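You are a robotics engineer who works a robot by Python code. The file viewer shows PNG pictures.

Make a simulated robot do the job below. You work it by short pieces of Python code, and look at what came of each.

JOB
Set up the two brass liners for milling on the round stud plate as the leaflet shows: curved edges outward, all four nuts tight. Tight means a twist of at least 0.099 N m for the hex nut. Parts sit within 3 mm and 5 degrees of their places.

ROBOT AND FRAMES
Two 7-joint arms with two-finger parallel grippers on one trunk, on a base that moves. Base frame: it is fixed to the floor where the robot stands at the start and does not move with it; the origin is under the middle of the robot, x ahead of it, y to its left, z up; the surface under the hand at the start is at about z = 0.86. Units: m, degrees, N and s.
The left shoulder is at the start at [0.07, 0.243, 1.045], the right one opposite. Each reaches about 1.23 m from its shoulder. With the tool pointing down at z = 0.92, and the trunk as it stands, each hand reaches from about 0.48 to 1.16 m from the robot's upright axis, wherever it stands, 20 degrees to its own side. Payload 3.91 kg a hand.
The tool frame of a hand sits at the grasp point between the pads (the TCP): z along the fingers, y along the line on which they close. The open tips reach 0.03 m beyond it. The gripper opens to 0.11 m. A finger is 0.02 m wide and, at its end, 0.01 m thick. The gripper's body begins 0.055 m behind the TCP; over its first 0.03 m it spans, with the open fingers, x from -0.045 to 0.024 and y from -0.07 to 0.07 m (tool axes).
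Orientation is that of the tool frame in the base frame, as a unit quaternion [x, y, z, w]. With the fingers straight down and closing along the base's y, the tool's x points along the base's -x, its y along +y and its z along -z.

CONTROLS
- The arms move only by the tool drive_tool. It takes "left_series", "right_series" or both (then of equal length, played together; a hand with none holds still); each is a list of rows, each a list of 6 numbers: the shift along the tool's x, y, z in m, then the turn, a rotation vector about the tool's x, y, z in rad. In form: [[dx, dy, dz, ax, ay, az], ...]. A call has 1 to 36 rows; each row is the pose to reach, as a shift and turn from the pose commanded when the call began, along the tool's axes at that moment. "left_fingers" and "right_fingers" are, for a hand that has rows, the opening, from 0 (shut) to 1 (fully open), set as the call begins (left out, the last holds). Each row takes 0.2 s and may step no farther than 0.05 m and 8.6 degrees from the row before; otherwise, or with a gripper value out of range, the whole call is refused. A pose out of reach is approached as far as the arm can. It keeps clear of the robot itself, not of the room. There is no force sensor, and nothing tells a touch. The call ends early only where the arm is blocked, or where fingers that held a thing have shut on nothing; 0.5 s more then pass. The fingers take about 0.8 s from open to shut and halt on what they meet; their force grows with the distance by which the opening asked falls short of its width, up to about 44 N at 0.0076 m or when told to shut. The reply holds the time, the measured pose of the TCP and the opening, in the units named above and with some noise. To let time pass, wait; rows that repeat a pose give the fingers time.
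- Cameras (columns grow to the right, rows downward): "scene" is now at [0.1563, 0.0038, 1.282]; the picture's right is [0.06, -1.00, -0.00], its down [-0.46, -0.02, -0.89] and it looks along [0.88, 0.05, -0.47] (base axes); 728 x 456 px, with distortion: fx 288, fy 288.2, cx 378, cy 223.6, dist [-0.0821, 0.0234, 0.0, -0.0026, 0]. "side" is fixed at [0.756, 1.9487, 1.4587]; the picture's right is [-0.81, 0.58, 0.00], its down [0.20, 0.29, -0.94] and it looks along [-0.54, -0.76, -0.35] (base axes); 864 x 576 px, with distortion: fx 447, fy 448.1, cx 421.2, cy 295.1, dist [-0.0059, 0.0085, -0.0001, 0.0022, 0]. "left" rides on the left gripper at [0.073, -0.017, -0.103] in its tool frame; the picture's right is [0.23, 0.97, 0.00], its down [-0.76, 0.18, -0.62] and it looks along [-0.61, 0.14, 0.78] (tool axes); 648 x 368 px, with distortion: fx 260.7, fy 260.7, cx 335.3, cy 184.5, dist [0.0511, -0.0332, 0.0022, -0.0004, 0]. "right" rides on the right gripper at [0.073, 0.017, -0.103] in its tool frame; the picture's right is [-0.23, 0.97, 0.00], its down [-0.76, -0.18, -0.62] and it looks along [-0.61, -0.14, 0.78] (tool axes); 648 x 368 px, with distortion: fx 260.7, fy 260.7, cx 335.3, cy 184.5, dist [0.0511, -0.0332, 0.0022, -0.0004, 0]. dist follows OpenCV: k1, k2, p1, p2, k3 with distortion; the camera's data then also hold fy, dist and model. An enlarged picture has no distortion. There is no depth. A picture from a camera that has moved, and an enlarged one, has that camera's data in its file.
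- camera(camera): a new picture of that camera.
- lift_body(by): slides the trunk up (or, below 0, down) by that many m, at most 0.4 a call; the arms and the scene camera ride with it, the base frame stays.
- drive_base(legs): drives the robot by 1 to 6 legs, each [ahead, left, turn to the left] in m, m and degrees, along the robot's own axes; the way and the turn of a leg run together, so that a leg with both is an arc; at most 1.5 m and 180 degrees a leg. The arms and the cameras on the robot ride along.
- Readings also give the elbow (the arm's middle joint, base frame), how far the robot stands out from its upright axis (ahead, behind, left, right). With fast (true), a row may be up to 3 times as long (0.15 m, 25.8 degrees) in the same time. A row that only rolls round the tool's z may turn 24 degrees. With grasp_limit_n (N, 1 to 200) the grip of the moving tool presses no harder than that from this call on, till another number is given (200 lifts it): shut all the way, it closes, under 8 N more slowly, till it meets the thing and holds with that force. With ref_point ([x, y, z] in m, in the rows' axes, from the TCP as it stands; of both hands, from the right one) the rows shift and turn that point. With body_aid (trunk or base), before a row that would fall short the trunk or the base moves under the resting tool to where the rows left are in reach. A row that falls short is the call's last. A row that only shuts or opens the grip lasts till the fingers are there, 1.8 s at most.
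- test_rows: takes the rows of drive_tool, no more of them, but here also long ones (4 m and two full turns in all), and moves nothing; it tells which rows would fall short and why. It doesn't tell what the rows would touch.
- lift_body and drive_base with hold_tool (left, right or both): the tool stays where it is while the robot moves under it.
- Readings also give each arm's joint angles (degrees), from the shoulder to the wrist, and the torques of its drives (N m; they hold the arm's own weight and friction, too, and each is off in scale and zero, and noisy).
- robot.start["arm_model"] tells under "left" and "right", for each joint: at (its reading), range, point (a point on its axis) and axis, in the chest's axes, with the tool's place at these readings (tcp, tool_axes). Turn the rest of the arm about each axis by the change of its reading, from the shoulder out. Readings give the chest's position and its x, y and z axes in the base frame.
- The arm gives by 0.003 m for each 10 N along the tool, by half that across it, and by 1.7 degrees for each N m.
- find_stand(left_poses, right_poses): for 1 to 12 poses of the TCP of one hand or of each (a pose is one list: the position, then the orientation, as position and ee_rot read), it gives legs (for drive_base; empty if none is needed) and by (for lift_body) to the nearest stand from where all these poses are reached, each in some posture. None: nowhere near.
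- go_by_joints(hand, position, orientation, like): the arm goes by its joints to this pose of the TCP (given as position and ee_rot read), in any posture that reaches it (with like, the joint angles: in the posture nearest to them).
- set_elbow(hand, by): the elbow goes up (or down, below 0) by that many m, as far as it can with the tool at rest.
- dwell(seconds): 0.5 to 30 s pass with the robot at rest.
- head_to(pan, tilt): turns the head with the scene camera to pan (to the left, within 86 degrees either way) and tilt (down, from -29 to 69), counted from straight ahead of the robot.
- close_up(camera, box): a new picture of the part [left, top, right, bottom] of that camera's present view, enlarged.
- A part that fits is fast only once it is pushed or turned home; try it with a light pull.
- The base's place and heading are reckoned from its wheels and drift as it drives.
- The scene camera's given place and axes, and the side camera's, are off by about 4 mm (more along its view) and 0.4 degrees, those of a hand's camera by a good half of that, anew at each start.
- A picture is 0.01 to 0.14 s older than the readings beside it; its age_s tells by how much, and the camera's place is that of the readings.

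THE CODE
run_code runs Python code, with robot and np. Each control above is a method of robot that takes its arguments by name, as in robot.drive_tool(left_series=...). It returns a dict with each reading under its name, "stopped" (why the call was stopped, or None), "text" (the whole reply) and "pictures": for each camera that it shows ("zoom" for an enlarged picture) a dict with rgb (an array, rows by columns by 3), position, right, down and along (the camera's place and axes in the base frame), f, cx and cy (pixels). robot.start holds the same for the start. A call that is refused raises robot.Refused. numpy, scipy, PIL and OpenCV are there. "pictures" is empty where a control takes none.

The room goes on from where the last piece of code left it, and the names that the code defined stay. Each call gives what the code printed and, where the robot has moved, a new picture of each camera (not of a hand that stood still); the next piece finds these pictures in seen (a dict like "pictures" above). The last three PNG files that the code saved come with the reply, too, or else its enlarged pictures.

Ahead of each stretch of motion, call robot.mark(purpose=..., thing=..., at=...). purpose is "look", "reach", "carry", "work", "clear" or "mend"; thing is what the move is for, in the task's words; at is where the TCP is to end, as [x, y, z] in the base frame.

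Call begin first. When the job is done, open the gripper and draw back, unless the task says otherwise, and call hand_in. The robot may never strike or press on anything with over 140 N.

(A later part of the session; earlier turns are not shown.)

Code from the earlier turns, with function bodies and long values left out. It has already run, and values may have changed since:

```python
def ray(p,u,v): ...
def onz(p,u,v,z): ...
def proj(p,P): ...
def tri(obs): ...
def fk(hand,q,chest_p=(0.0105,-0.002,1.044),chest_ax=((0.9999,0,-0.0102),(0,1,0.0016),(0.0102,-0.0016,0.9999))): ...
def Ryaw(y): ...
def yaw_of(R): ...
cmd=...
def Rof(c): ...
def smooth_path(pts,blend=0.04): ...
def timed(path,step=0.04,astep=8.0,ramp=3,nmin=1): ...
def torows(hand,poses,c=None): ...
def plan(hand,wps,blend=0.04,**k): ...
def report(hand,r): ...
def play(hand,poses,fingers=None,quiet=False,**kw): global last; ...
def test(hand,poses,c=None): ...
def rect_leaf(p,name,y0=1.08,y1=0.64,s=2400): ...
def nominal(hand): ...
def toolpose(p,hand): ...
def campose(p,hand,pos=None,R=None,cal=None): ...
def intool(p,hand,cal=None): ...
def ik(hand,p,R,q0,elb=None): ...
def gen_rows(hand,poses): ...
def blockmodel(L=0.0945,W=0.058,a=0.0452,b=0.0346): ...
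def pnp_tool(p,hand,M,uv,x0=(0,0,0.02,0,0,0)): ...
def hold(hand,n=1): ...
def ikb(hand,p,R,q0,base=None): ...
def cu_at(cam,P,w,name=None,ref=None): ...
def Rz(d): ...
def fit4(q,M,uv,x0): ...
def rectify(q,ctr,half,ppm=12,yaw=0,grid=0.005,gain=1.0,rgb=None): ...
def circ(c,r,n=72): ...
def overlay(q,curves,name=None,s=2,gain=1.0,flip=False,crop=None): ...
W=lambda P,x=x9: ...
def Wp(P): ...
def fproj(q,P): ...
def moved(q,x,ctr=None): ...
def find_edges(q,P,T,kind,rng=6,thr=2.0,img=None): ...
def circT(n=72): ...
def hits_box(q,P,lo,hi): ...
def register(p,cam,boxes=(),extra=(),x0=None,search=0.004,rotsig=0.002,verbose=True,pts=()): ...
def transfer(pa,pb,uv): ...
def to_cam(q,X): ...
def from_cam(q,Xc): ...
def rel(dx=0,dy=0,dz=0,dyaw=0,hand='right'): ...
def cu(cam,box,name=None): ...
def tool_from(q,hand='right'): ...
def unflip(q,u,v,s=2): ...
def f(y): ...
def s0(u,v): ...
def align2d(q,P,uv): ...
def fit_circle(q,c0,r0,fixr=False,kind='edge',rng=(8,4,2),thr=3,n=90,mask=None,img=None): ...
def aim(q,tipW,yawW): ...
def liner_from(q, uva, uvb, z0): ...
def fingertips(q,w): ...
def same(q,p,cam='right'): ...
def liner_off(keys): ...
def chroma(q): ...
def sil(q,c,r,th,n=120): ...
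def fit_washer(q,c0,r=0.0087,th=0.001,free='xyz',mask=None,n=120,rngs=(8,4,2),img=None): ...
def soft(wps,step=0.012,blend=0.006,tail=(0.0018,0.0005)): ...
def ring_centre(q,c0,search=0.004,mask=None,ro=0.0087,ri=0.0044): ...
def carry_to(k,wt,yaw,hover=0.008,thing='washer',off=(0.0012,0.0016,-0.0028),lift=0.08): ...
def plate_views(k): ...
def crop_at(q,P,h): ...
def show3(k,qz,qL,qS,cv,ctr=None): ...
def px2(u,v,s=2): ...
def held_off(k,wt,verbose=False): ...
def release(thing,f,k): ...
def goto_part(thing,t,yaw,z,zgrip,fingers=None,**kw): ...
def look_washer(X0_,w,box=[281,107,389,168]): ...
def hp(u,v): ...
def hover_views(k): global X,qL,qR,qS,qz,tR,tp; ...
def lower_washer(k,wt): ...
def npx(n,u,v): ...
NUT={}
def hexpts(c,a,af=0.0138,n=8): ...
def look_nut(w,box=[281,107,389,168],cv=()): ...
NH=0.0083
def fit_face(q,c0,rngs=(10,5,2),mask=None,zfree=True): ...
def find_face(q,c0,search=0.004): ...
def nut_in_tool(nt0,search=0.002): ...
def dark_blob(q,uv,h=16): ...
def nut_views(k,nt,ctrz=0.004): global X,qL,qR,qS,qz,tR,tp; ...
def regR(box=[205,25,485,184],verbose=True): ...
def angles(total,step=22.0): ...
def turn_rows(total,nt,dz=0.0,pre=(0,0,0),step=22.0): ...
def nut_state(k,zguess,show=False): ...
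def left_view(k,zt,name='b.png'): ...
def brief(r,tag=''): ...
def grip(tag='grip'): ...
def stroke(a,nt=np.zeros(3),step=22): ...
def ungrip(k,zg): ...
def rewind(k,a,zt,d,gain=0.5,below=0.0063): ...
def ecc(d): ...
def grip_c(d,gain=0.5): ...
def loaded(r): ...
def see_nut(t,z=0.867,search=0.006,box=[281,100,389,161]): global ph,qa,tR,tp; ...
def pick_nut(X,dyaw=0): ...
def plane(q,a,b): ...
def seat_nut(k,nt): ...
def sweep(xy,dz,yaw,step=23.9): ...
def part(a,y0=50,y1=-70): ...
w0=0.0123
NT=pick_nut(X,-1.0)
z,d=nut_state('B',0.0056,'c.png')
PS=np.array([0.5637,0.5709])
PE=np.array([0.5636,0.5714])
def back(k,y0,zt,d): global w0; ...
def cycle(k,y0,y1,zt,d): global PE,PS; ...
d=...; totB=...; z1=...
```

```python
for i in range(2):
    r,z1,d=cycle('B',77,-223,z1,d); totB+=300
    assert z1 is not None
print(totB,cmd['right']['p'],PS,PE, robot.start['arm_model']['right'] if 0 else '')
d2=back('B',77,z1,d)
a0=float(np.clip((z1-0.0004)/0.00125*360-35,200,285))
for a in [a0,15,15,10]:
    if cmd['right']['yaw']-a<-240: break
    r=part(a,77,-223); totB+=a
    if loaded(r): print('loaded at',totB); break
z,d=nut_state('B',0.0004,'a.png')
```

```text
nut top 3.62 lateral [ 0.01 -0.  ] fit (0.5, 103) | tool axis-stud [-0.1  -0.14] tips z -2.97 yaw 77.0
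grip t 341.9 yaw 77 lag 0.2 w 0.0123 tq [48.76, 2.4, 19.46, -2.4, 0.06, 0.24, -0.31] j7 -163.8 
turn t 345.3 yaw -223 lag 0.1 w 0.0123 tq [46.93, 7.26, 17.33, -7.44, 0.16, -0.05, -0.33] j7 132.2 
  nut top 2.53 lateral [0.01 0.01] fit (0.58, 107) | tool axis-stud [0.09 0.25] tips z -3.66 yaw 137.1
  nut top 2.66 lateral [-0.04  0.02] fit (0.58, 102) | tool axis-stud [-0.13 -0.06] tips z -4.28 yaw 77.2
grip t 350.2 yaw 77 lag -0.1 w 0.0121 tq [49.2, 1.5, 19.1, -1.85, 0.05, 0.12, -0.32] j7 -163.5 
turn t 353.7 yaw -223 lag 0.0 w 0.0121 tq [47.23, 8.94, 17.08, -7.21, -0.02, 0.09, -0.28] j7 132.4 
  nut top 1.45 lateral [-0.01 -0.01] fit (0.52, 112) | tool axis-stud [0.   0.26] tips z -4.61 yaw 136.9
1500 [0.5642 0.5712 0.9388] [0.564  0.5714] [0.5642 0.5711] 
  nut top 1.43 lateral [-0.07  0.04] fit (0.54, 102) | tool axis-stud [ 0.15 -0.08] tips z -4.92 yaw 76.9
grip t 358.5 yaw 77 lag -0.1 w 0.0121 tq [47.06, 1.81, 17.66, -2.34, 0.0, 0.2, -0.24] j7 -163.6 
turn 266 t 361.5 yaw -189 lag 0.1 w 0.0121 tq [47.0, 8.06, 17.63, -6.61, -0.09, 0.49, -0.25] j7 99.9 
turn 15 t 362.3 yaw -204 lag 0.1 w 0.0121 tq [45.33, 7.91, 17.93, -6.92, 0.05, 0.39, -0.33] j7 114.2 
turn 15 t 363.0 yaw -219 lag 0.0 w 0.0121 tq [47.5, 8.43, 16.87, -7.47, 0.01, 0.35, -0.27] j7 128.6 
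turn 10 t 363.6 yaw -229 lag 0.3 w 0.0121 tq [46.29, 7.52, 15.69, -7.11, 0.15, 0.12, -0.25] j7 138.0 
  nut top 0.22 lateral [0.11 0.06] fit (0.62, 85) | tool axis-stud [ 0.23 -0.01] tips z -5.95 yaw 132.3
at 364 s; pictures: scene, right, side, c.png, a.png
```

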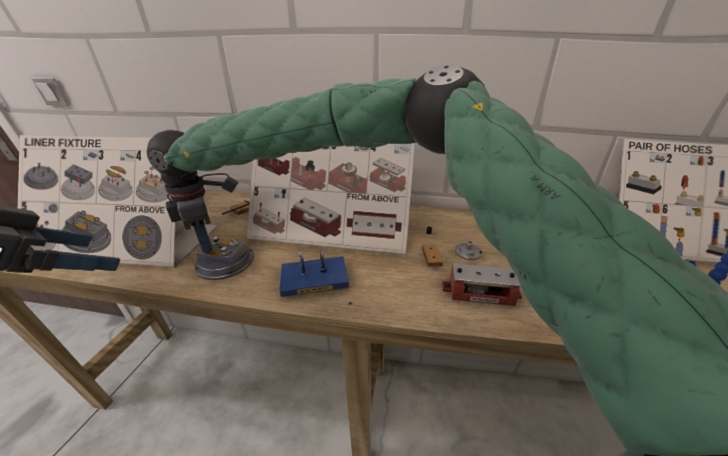

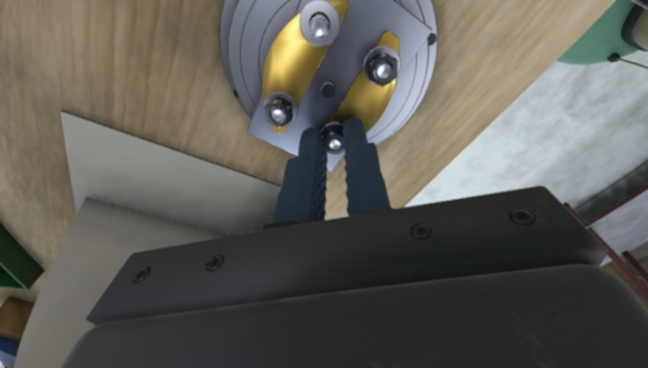

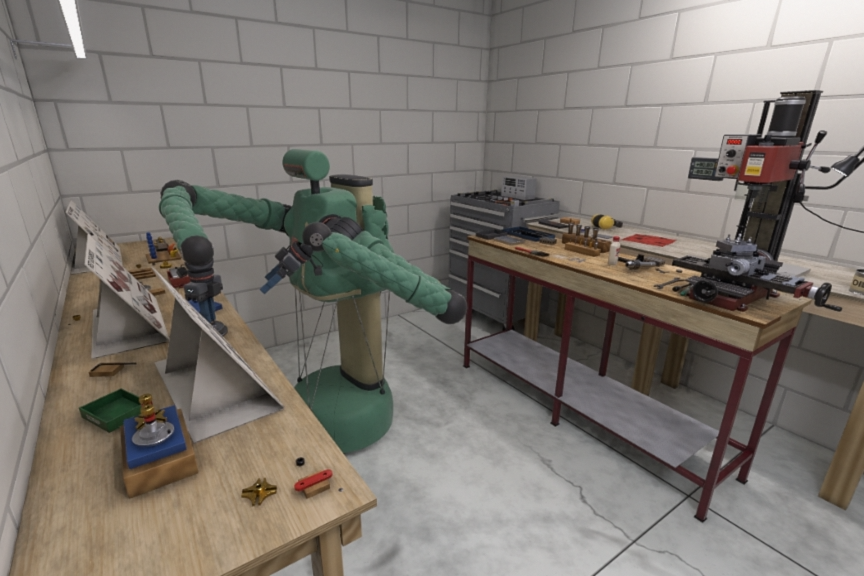

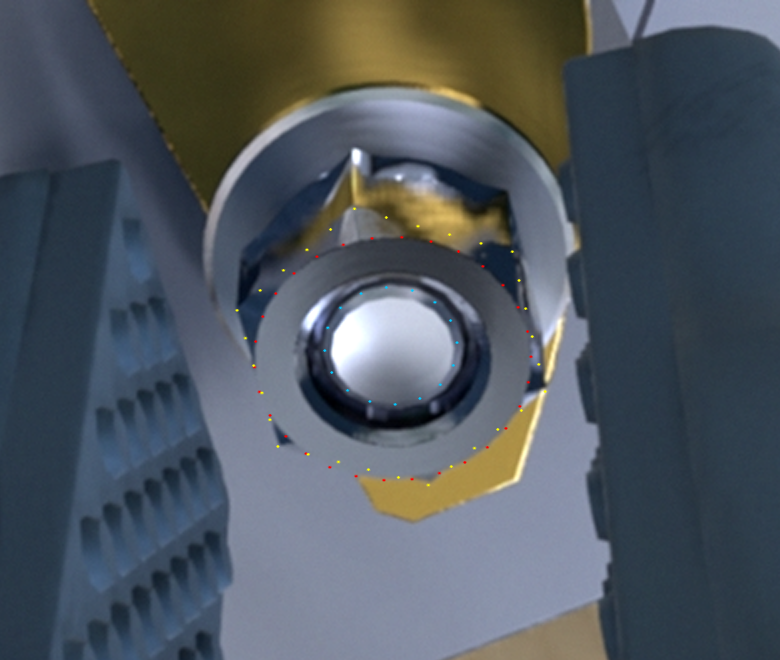

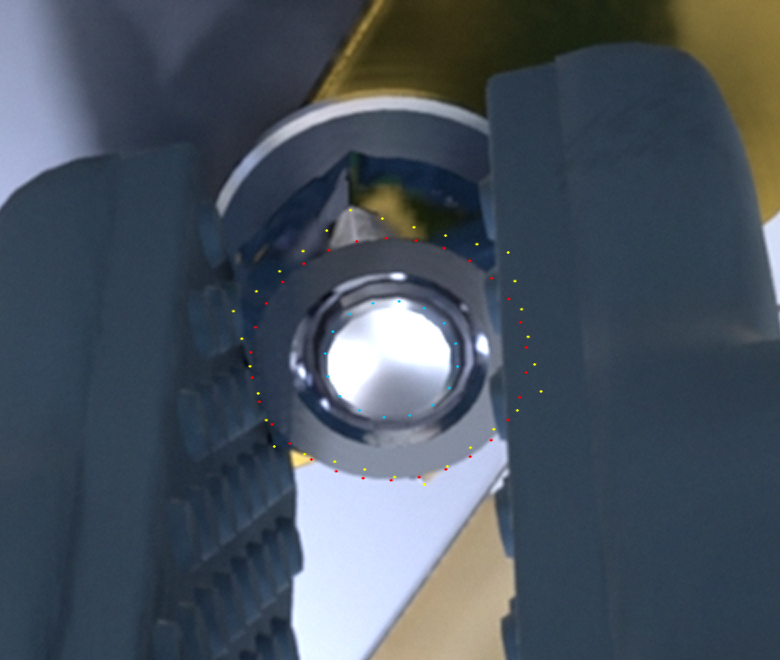

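```python
am=robot.start['arm_model']['right']
try: print([j['range'] for j in am['joints']])
except Exception as e: print(am)
for a in [10,8]:
    r=part(a,77,-223); totB+=a
    if r['right_width']>w0+0.0004: break
z,d=nut_state('B',0.0003,'a.png')
```

```text
{'at': [96.14, 50.91, -68.83, 90.93, -85.7, 115.42, -138.36], 'range': [[-66.0, 170.0], [-23.0, 147.0], [-147.0, 147.0], [2.0, 144.0], [-164.0, 164.0], [-115.0, 115.0], [-172.0, 172.0]], 'point': [[0.0587, -0.1547, 0.0016], [0.0587, -0.2414, 0.0017], [0.1603, -0.3673, 0.0139], [0.4224, -0.6392, 0.0587], [0.5524, -0.5717, 0.1324], [0.7785, -0.3677, 0.2825], [0.7796, -0.3678, 0.2275]], 'axis': [[0.0, -1.0, 0.0011], [0.1178, -0.0011, -0.993], [0.6261, -0.7761, 0.0751], [-0.3883, -0.2268, 0.8932], [0.666, 0.6009, 0.442], [-0.6643, 0.7473, -0.0151], [0.0207, -0.0018, -0.9998]], 'slides': [False, False, False, False, False, False, False], 'tcp': [0.7824, -0.368, 0.0925], 'tool_axes': [[-0.9998, 0.0, -0.0207], [0.0001, 1.0, -0.0018], [0.0207, -0.0018, -0.9998]]}
turn 10 t 364.4 yaw -239 lag 0.4 w 0.0122 tq [45.5, 8.48, 15.57, -7.44, 0.08, 0.22, -0.09] j7 147.7 
turn 8 t 364.9 yaw -247 lag 0.9 w 0.0124 tq [46.58, 9.88, 16.3, -8.4, 0.0, 0.17, -0.09] j7 155.0 
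  nut top 0.88 lateral [0.42 0.08] fit (0.53, 89) | tool axis-stud [0.47 0.48] tips z -6.19 yaw 113.6
at 365 s; pictures: scene, right, side, a.png
```

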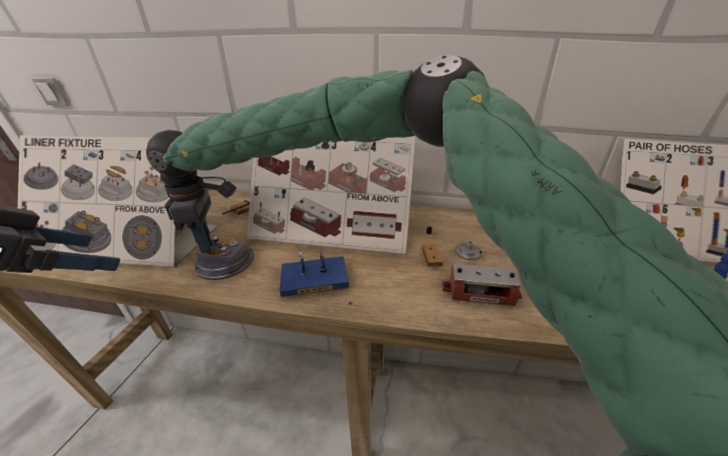

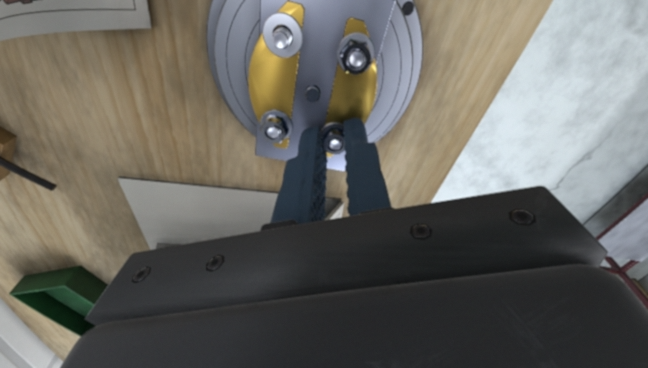

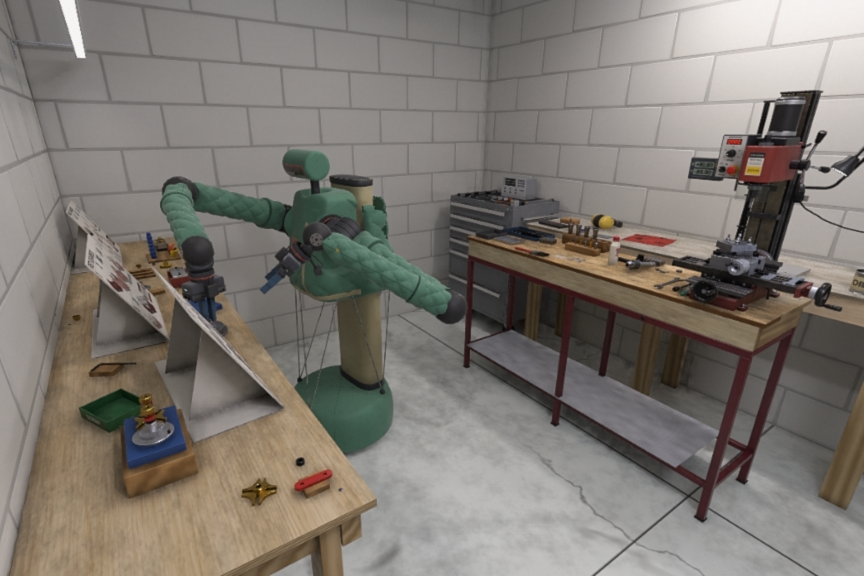

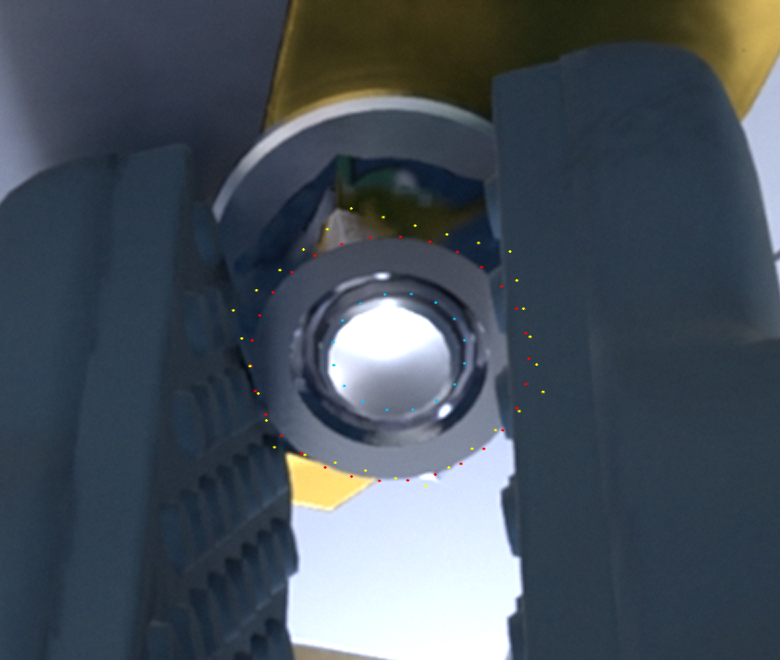

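```python
c=cmd['right']
robot.mark(purpose='clear',thing='hex nut',at=[float(c['p'][0]),float(c['p'][1]),float(c['p'][2])])
r=play('right',hold('right'),fingers=0.21,quiet=True); brief(r,'open'); assert r['right_width']>0.02
z,d=nut_state('B',0.0003,'c.png')
t=NUT['n4'][0]-[0.001,0.006,0]; r=goto_part('hex nut',t,-81.3,0.912,0.891); X=see_nut(t,search=0.008)
```

```text
open t 365.4 yaw -247 lag 0.0 w 0.0227 tq [46.87, 9.01, 16.23, -8.09, 0.13, 0.29, -0.29] j7 155.6 
  nut top 0.58 lateral [0.09 0.02] fit (0.52, 108) | tool axis-stud [0.35 0.25] tips z -5.83 yaw 113.0
t 372.0 stop None | pos [ 0.6202 -0.3846  0.9152] err mm [0.5 0.8 3.2] yaw -81.3 (-81.3) z [ 0.0002 -0.0028 -1.    ] w 0.0227
   q [104.2, 85.1, -98.5, 115.0, -86.8, 94.6, -61.7] tq [22.41, -10.36, 18.77, -0.76, 0.12, 0.28, -0.26] elb [0.196, -0.6518, 1.0694] chest [-0.0462, 0.0993, 1.0489]
nut [ 0.6224 -0.3847  0.8686] (0.29, 120) in tool [-1.2543  1.8171 46.1836]
tool [ 0.6205 -0.3835  0.9148] -81.35064525961512
at 372 s; pictures: scene, right, side, c.png, a.png, b.png
```

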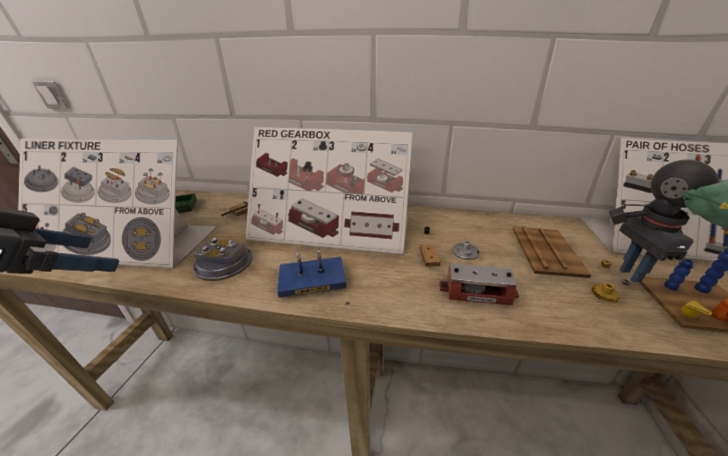

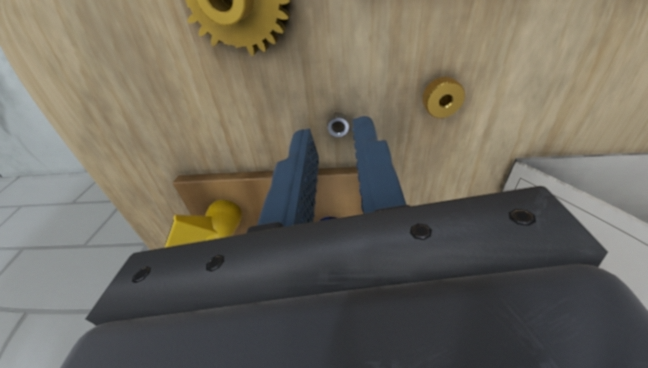

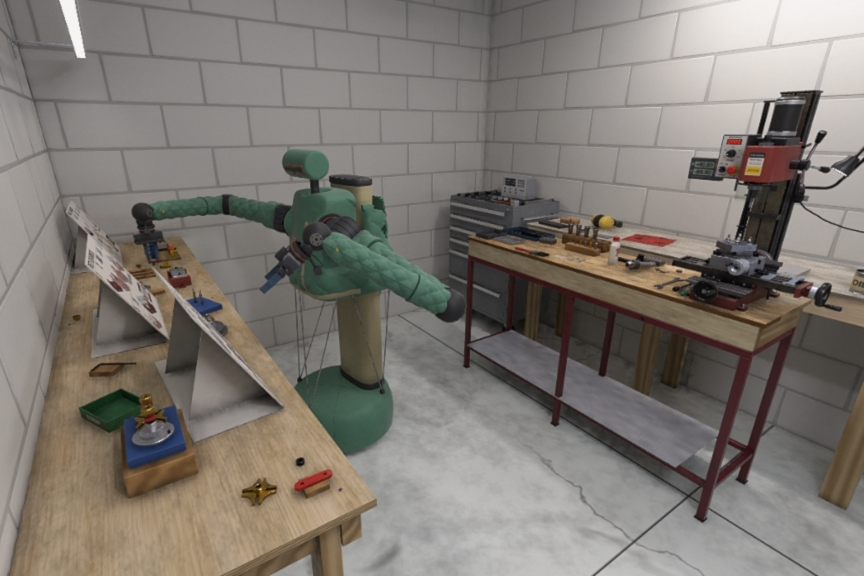

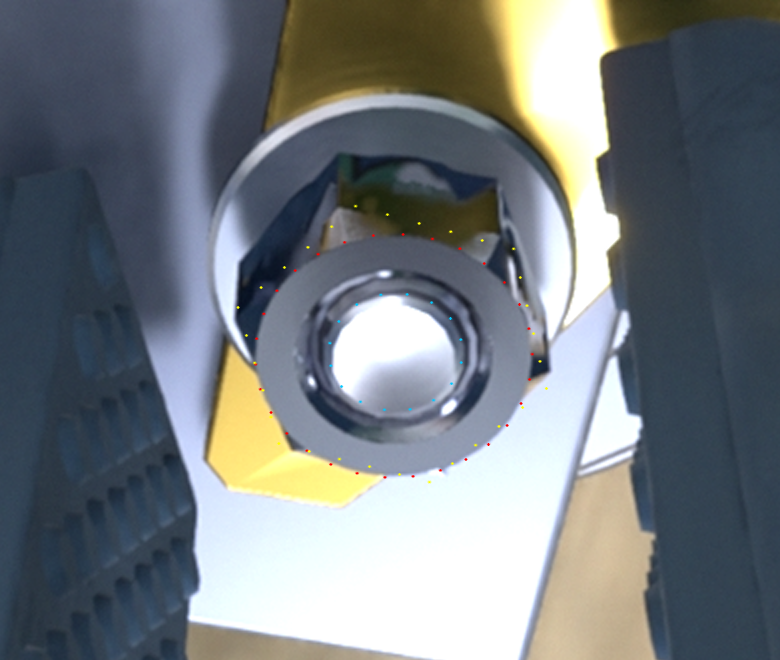

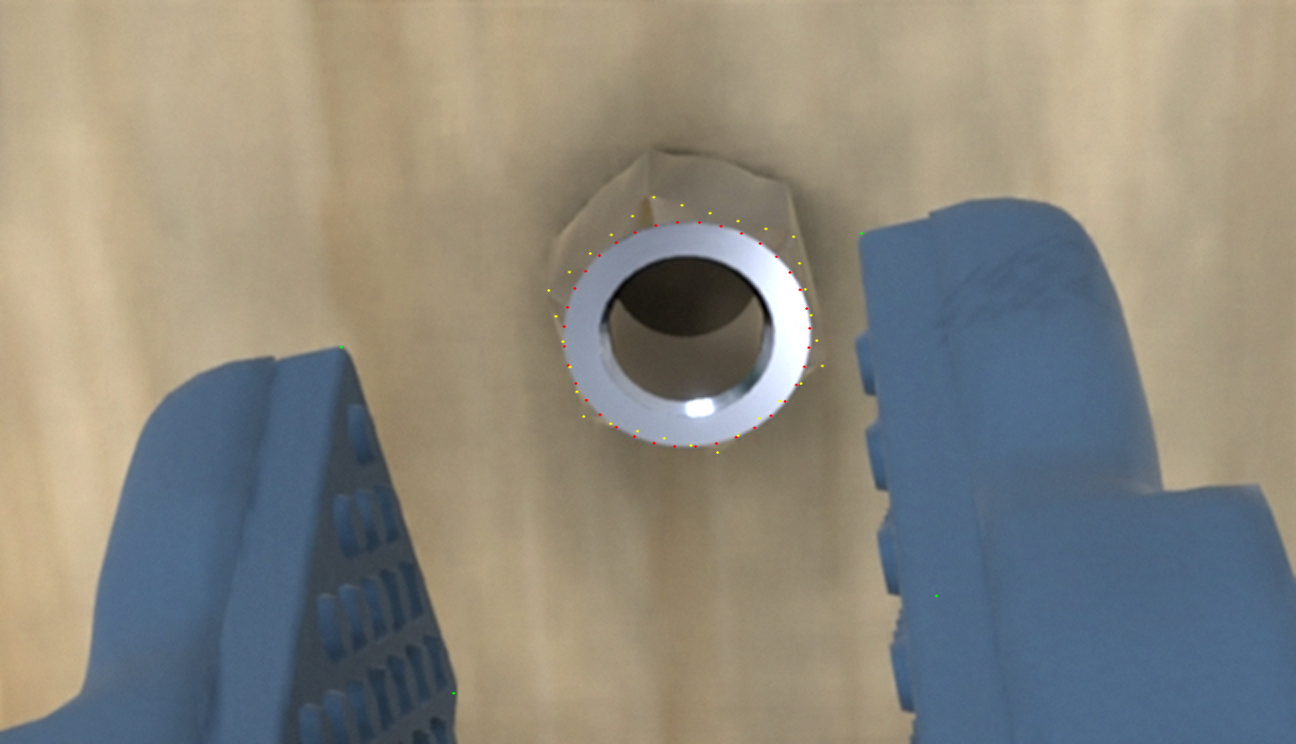

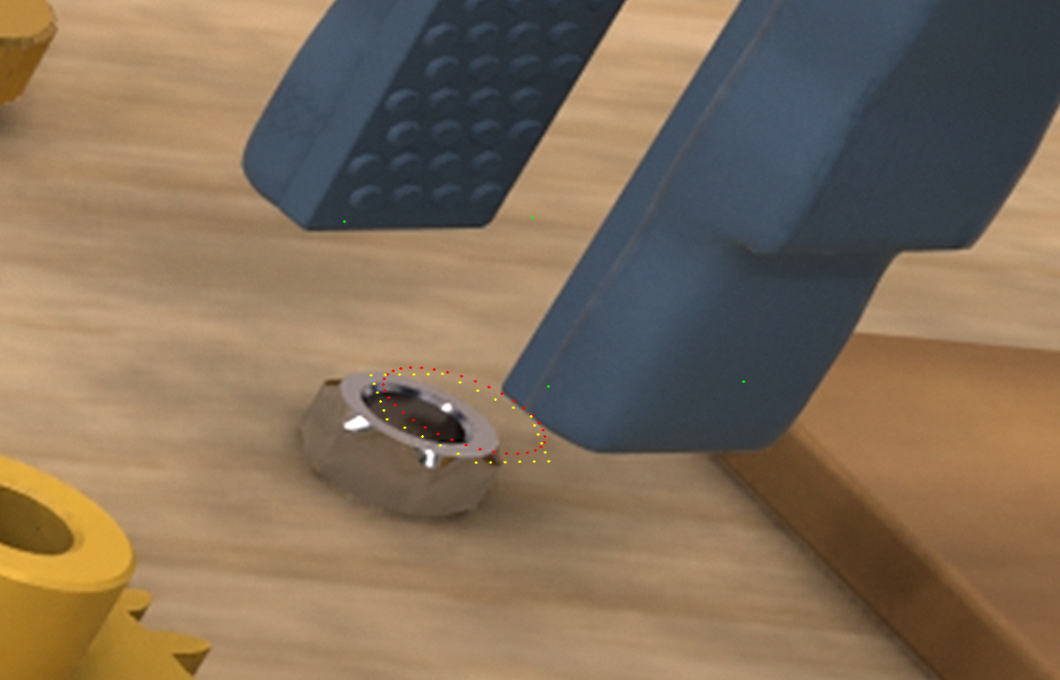

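```python
q1=cu('scene',[580,190,728,320],'a.png')
q2=cu('side',[115,200,205,290],'b.png')
```

```text
at 372 s; pictures: a.png, b.png
```

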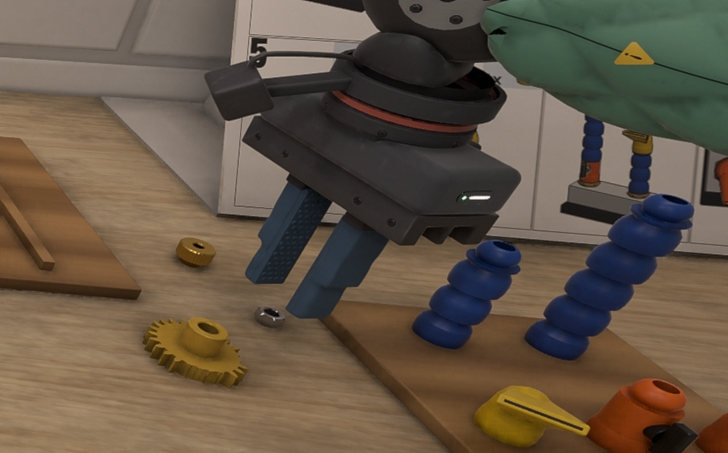

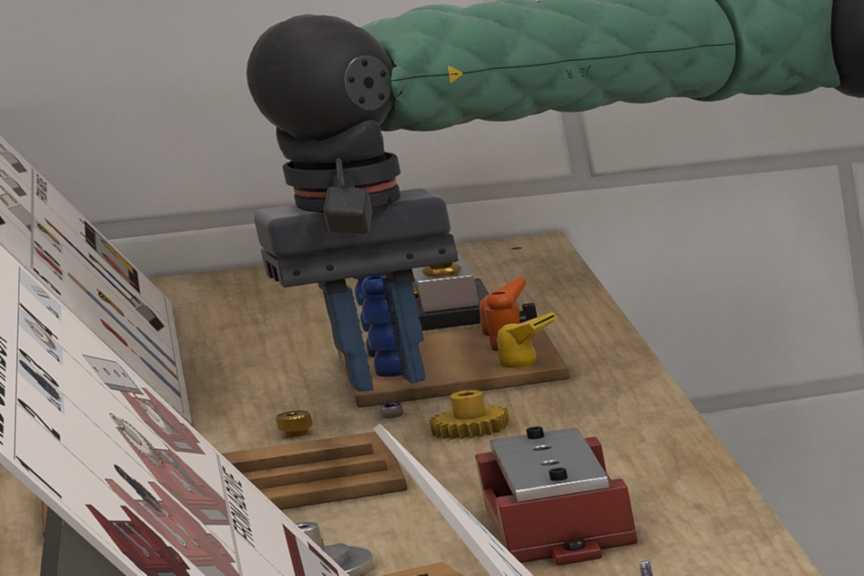

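```python
NT=pick_nut(X,1.0); print(NT)
```

```text
nut in tool [-0.46  0.27 24.31] (0.19, 119)
grip t 374.3 yaw -80 lag -0.3 w 0.0125 tq [21.78, -9.51, 18.9, -1.05, 0.04, 0.26, -0.29] j7 -62.6 
nut in tool [-0.85 -0.02 23.15] (0.34, 85)
[-0.0009 -0.      0.0231]
at 374 s; pictures: scene, right, side, a.png
```

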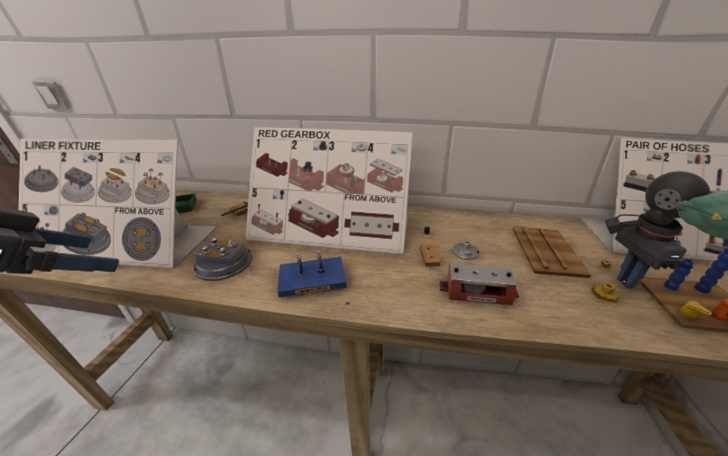

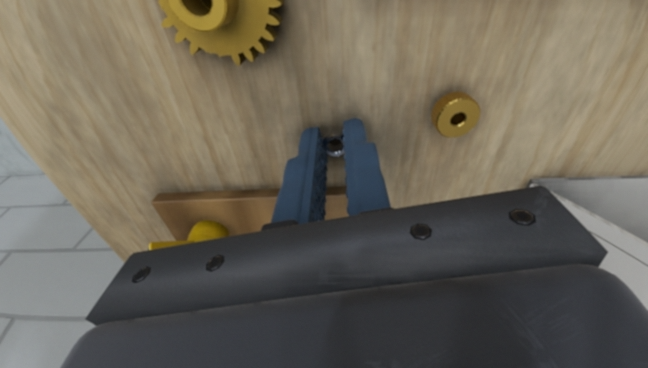

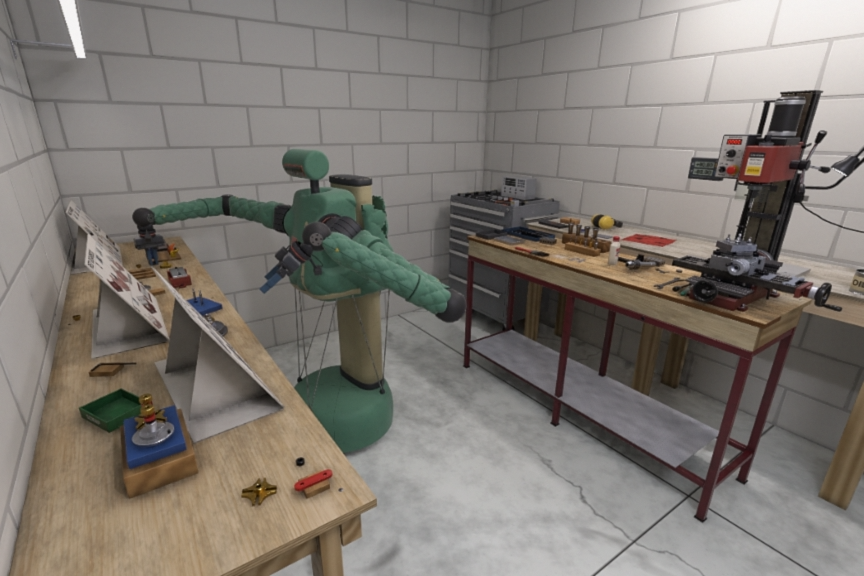

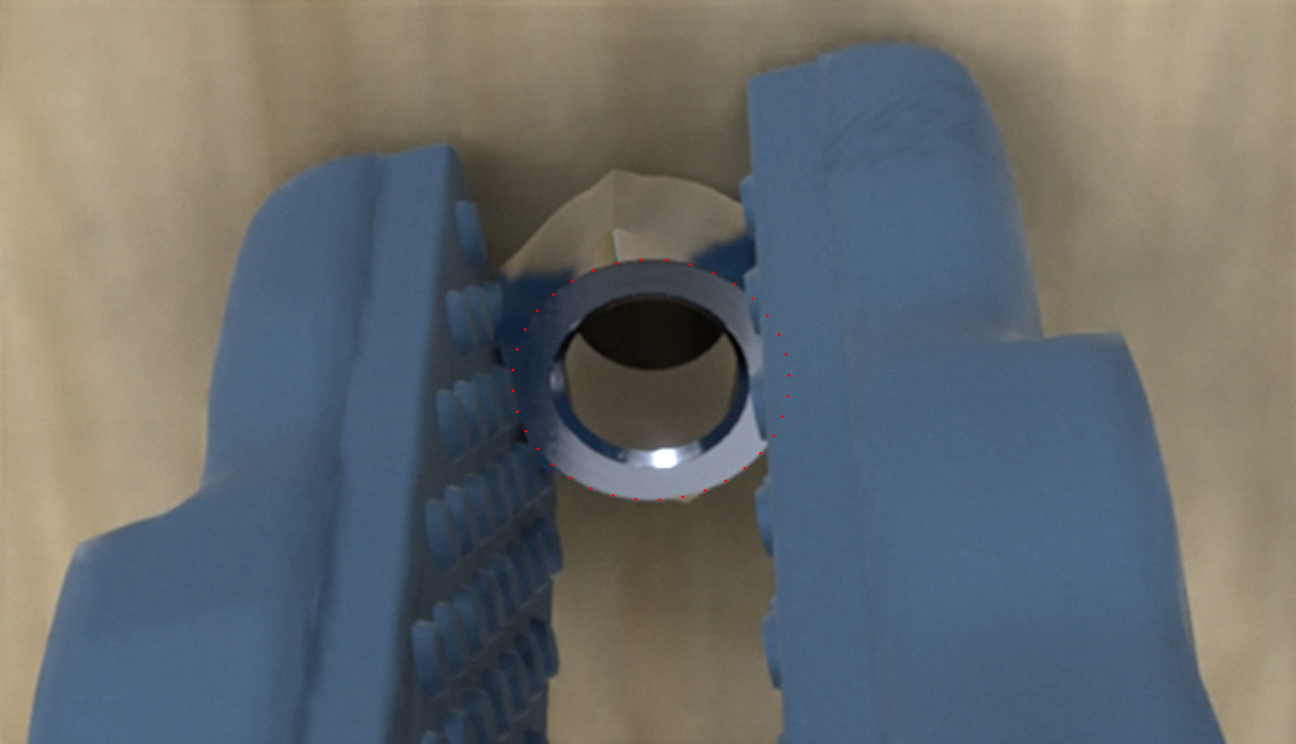

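```python
r=carry_to('D',NT,74,hover=NH+0.005,thing='hex nut',off=(0.0009,0.0020,-0.002)); nut_views('D',NT)
```

```text
t 380.5 stop None | pos [0.5968 0.5266 0.9503] err mm [-0.2  1.7  0.2] yaw 74.1 (74.0) z [-0.0004 -0.0028 -1.    ] w 0.0125
   q [99.3, -5.4, -90.4, 78.6, -80.9, 90.3, -163.1] tq [49.39, 2.74, 19.28, -2.86, 0.17, 0.21, -0.3] elb [0.5633, 0.0208, 1.1343] chest [-0.0437, 0.1065, 1.0477]
right reg [-0.92  1.27 -0.05  0.14 -0.46  3.09] n 163 / 198 res 0.13
left reg [-0.62 -0.81 -0.41  0.19 -0.01  0.  ] n 119 / 119 res 0.01
scene reg [-0.07 -0.51  0.17 -0.01  0.06  0.  ] n 119 / 119 res 0.02
nut top - stud [ 0.0265  0.7553 13.1728] tool z [ 0.0006 -0.0019 -1.    ] yaw 74.18125972633476 off [ 0.915   2.7981 -2.1258]
at 381 s; pictures: scene, right, side, a.png, b.png, c.png
```

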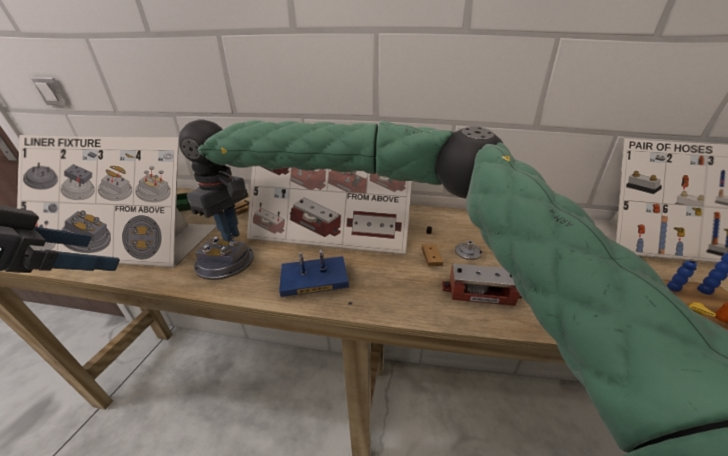

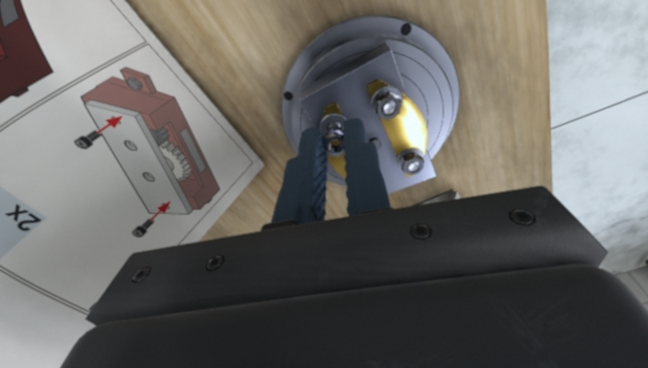

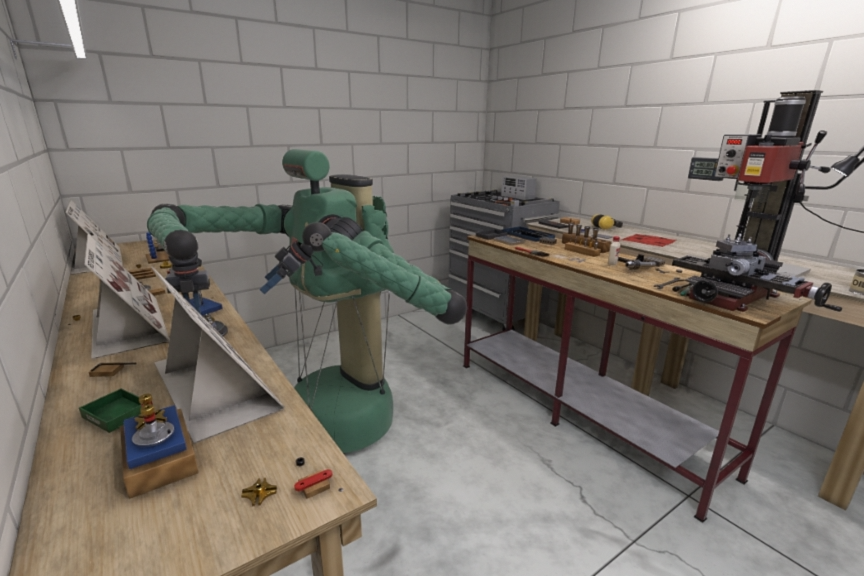

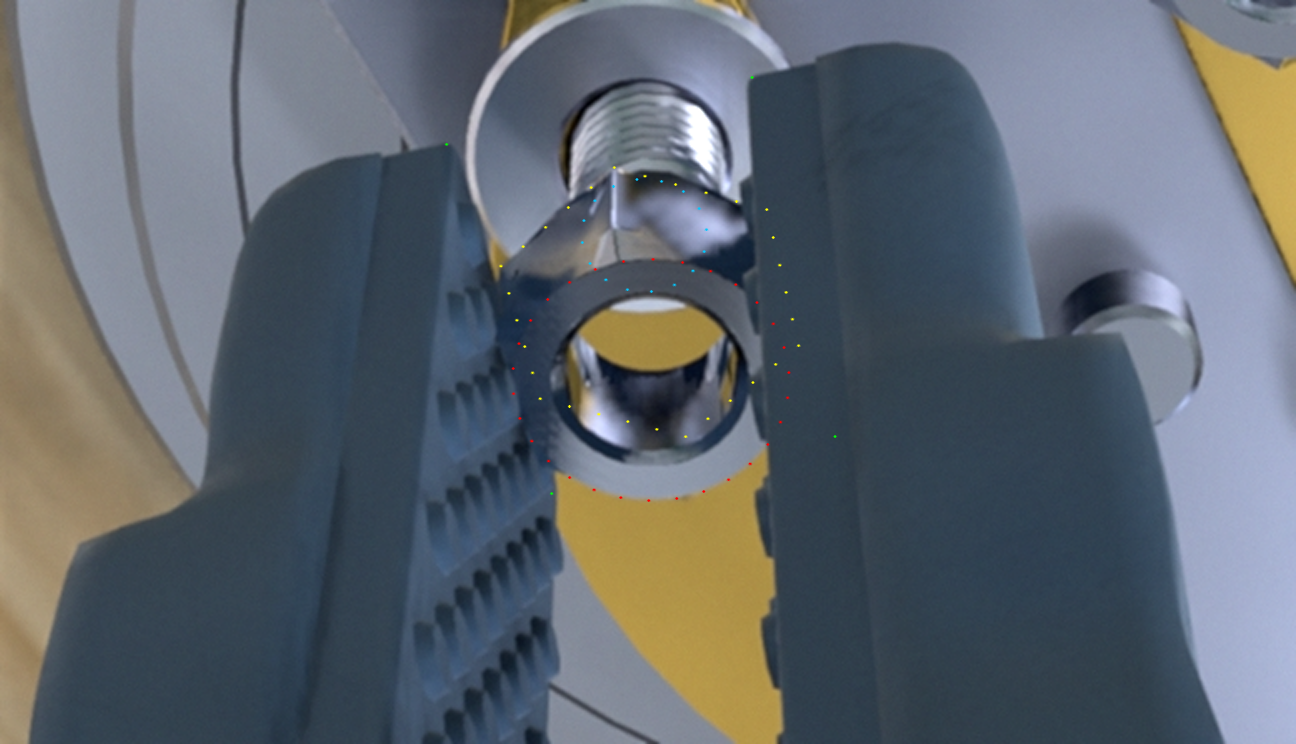

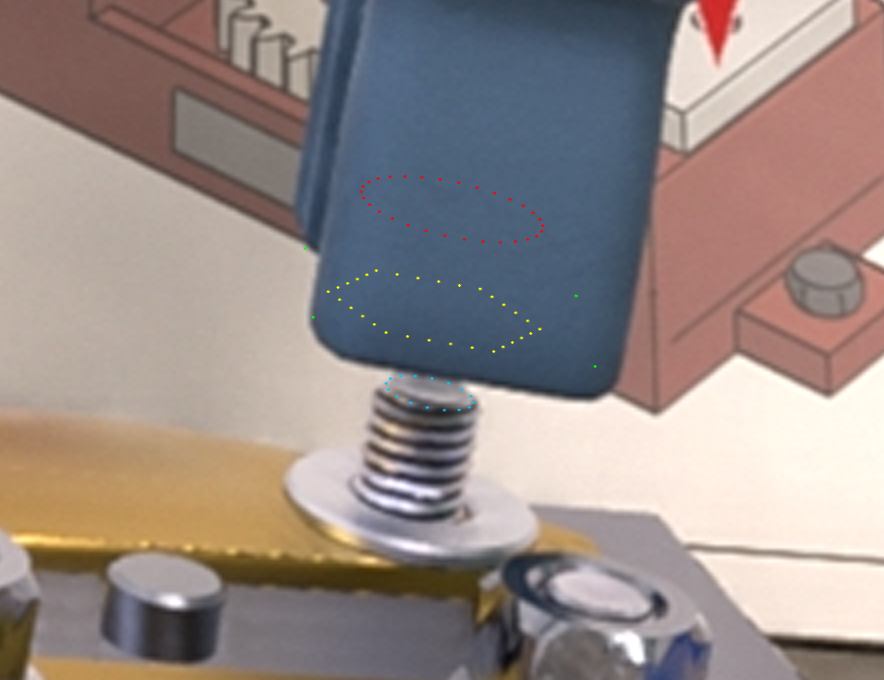

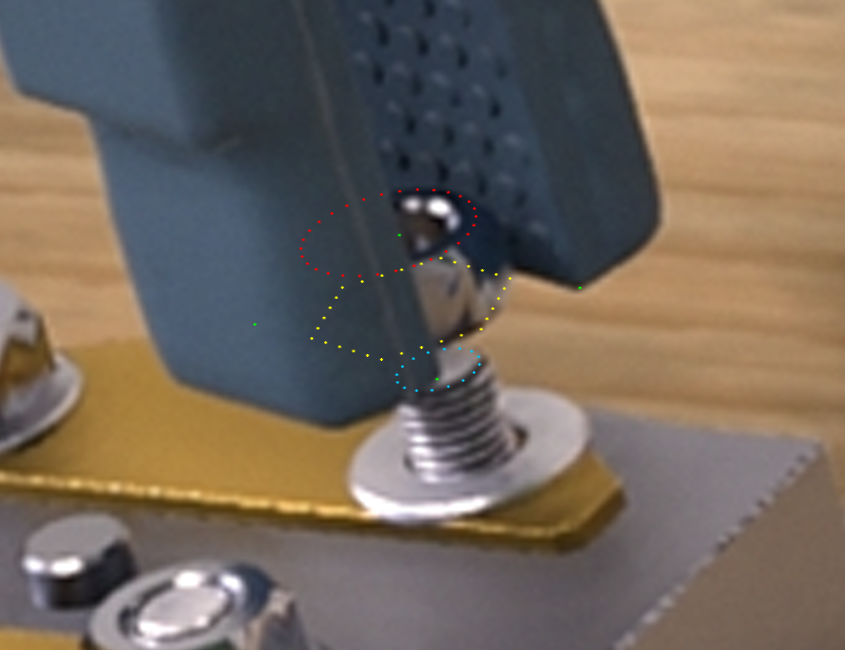

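```python
d,n2=seat_nut('D',NT); print(d,n2,cmd['right']['p'])
z,dd=nut_state('D',0.0065,'c.png')
```

```text
held - stud mm [ 0.03  0.76 13.17] tool z [ 0.0004 -0.002  -1.    ] yaw 74.2 off [ 0.93  2.81 -2.13]
seat t 382.0 yaw 74 lag 0.1 w 0.0125 tq [46.28, 1.61, 16.51, -2.48, 0.08, 0.22, -0.36] j7 -163.0 
nut in tool [-1.72 -0.05 23.67] (0.3, 90)
held - stud mm [-0.19 -0.34  6.4 ] tool z [ 0.0022 -0.0009 -1.    ] yaw 74.2 off [ 0.8   2.04 -0.53]
[-0.0002 -0.0003  0.0064] [-0.0017 -0.0001  0.0237] [0.5969 0.5245 0.9418]
  nut top 6.63 lateral [-0.17  0.1 ] fit (0.39, 89) | tool axis-stud [-0.44 -1.16] tips z -0.45 yaw 74.2
at 382 s; pictures: scene, right, side, a.png, c.png
```

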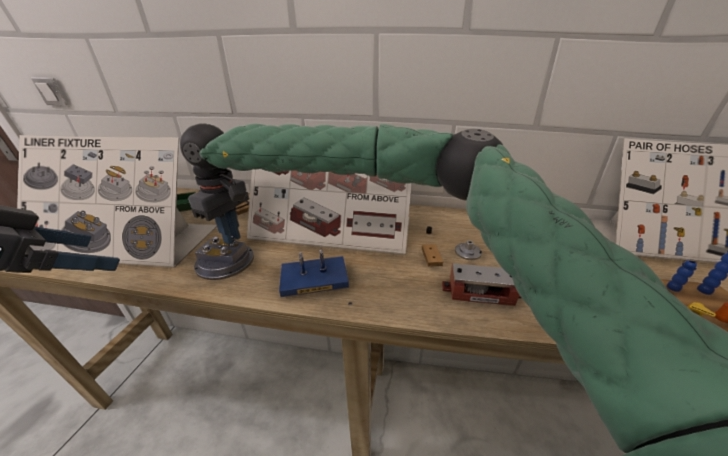

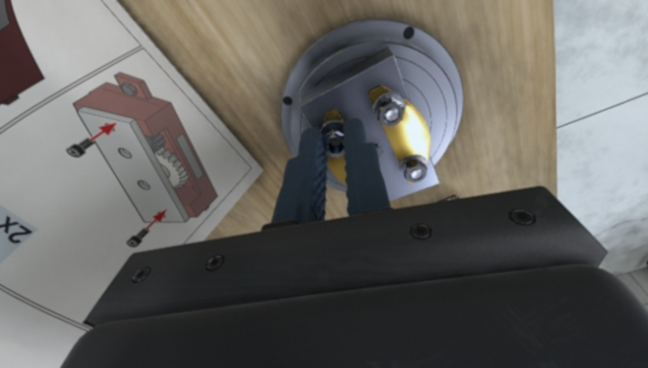

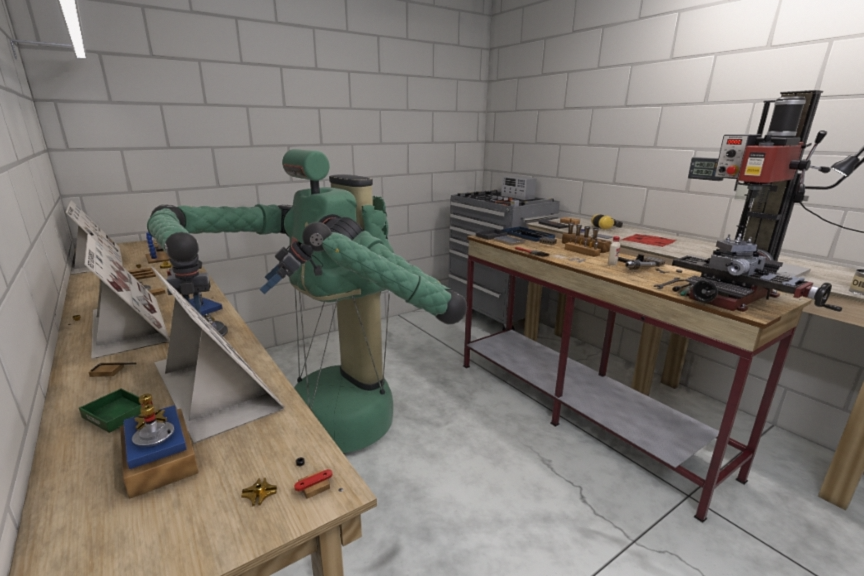

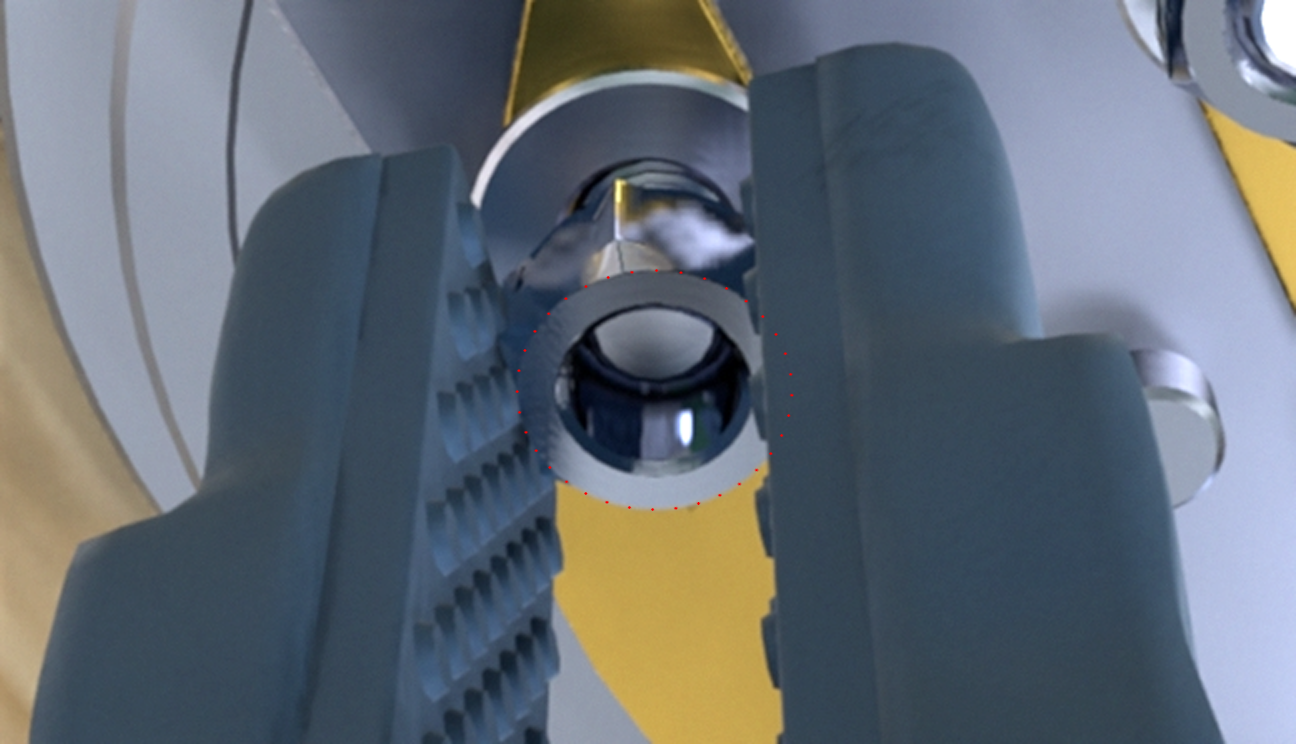

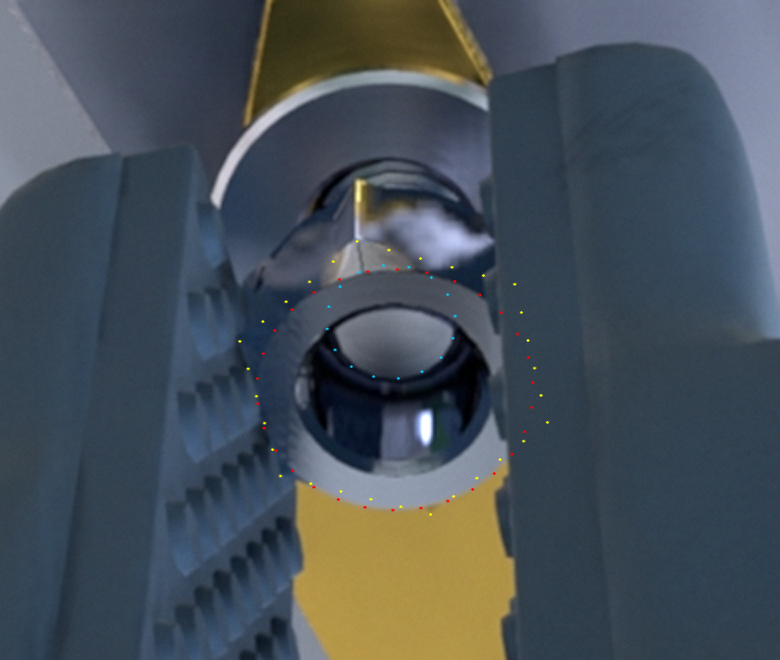

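```python
robot.mark(purpose='work',thing='hex nut',at=[0.5973,0.526,0.9375])
NT=np.array([-0.0013,0,0.0233])
r=stroke(300,NT,step=20); totD=300
z,d=nut_state('D',0.0056,'c.png')
assert z<0.0061
z1,d=ungrip('D',0.0056); print(cmd['right']['p'])
```

```text
turn 300 t 385.8 yaw -226 lag 0.2 w 0.0125 tq [43.35, 9.93, 12.45, -7.42, 0.24, 0.75, -0.39] j7 128.9 
  nut top 5.87 lateral [-0.1  -0.06] fit (0.51, 89) | tool axis-stud [ 0.75 -0.76] tips z -1.71 yaw 135.2
  nut top 5.59 lateral [-0.09 -0.05] fit (0.43, 112) | tool axis-stud [ 1.07 -1.93] tips z -4.32 yaw 134.1
[0.5981 0.5248 0.9407]
at 386 s; pictures: scene, right, side, c.png, a.png
```

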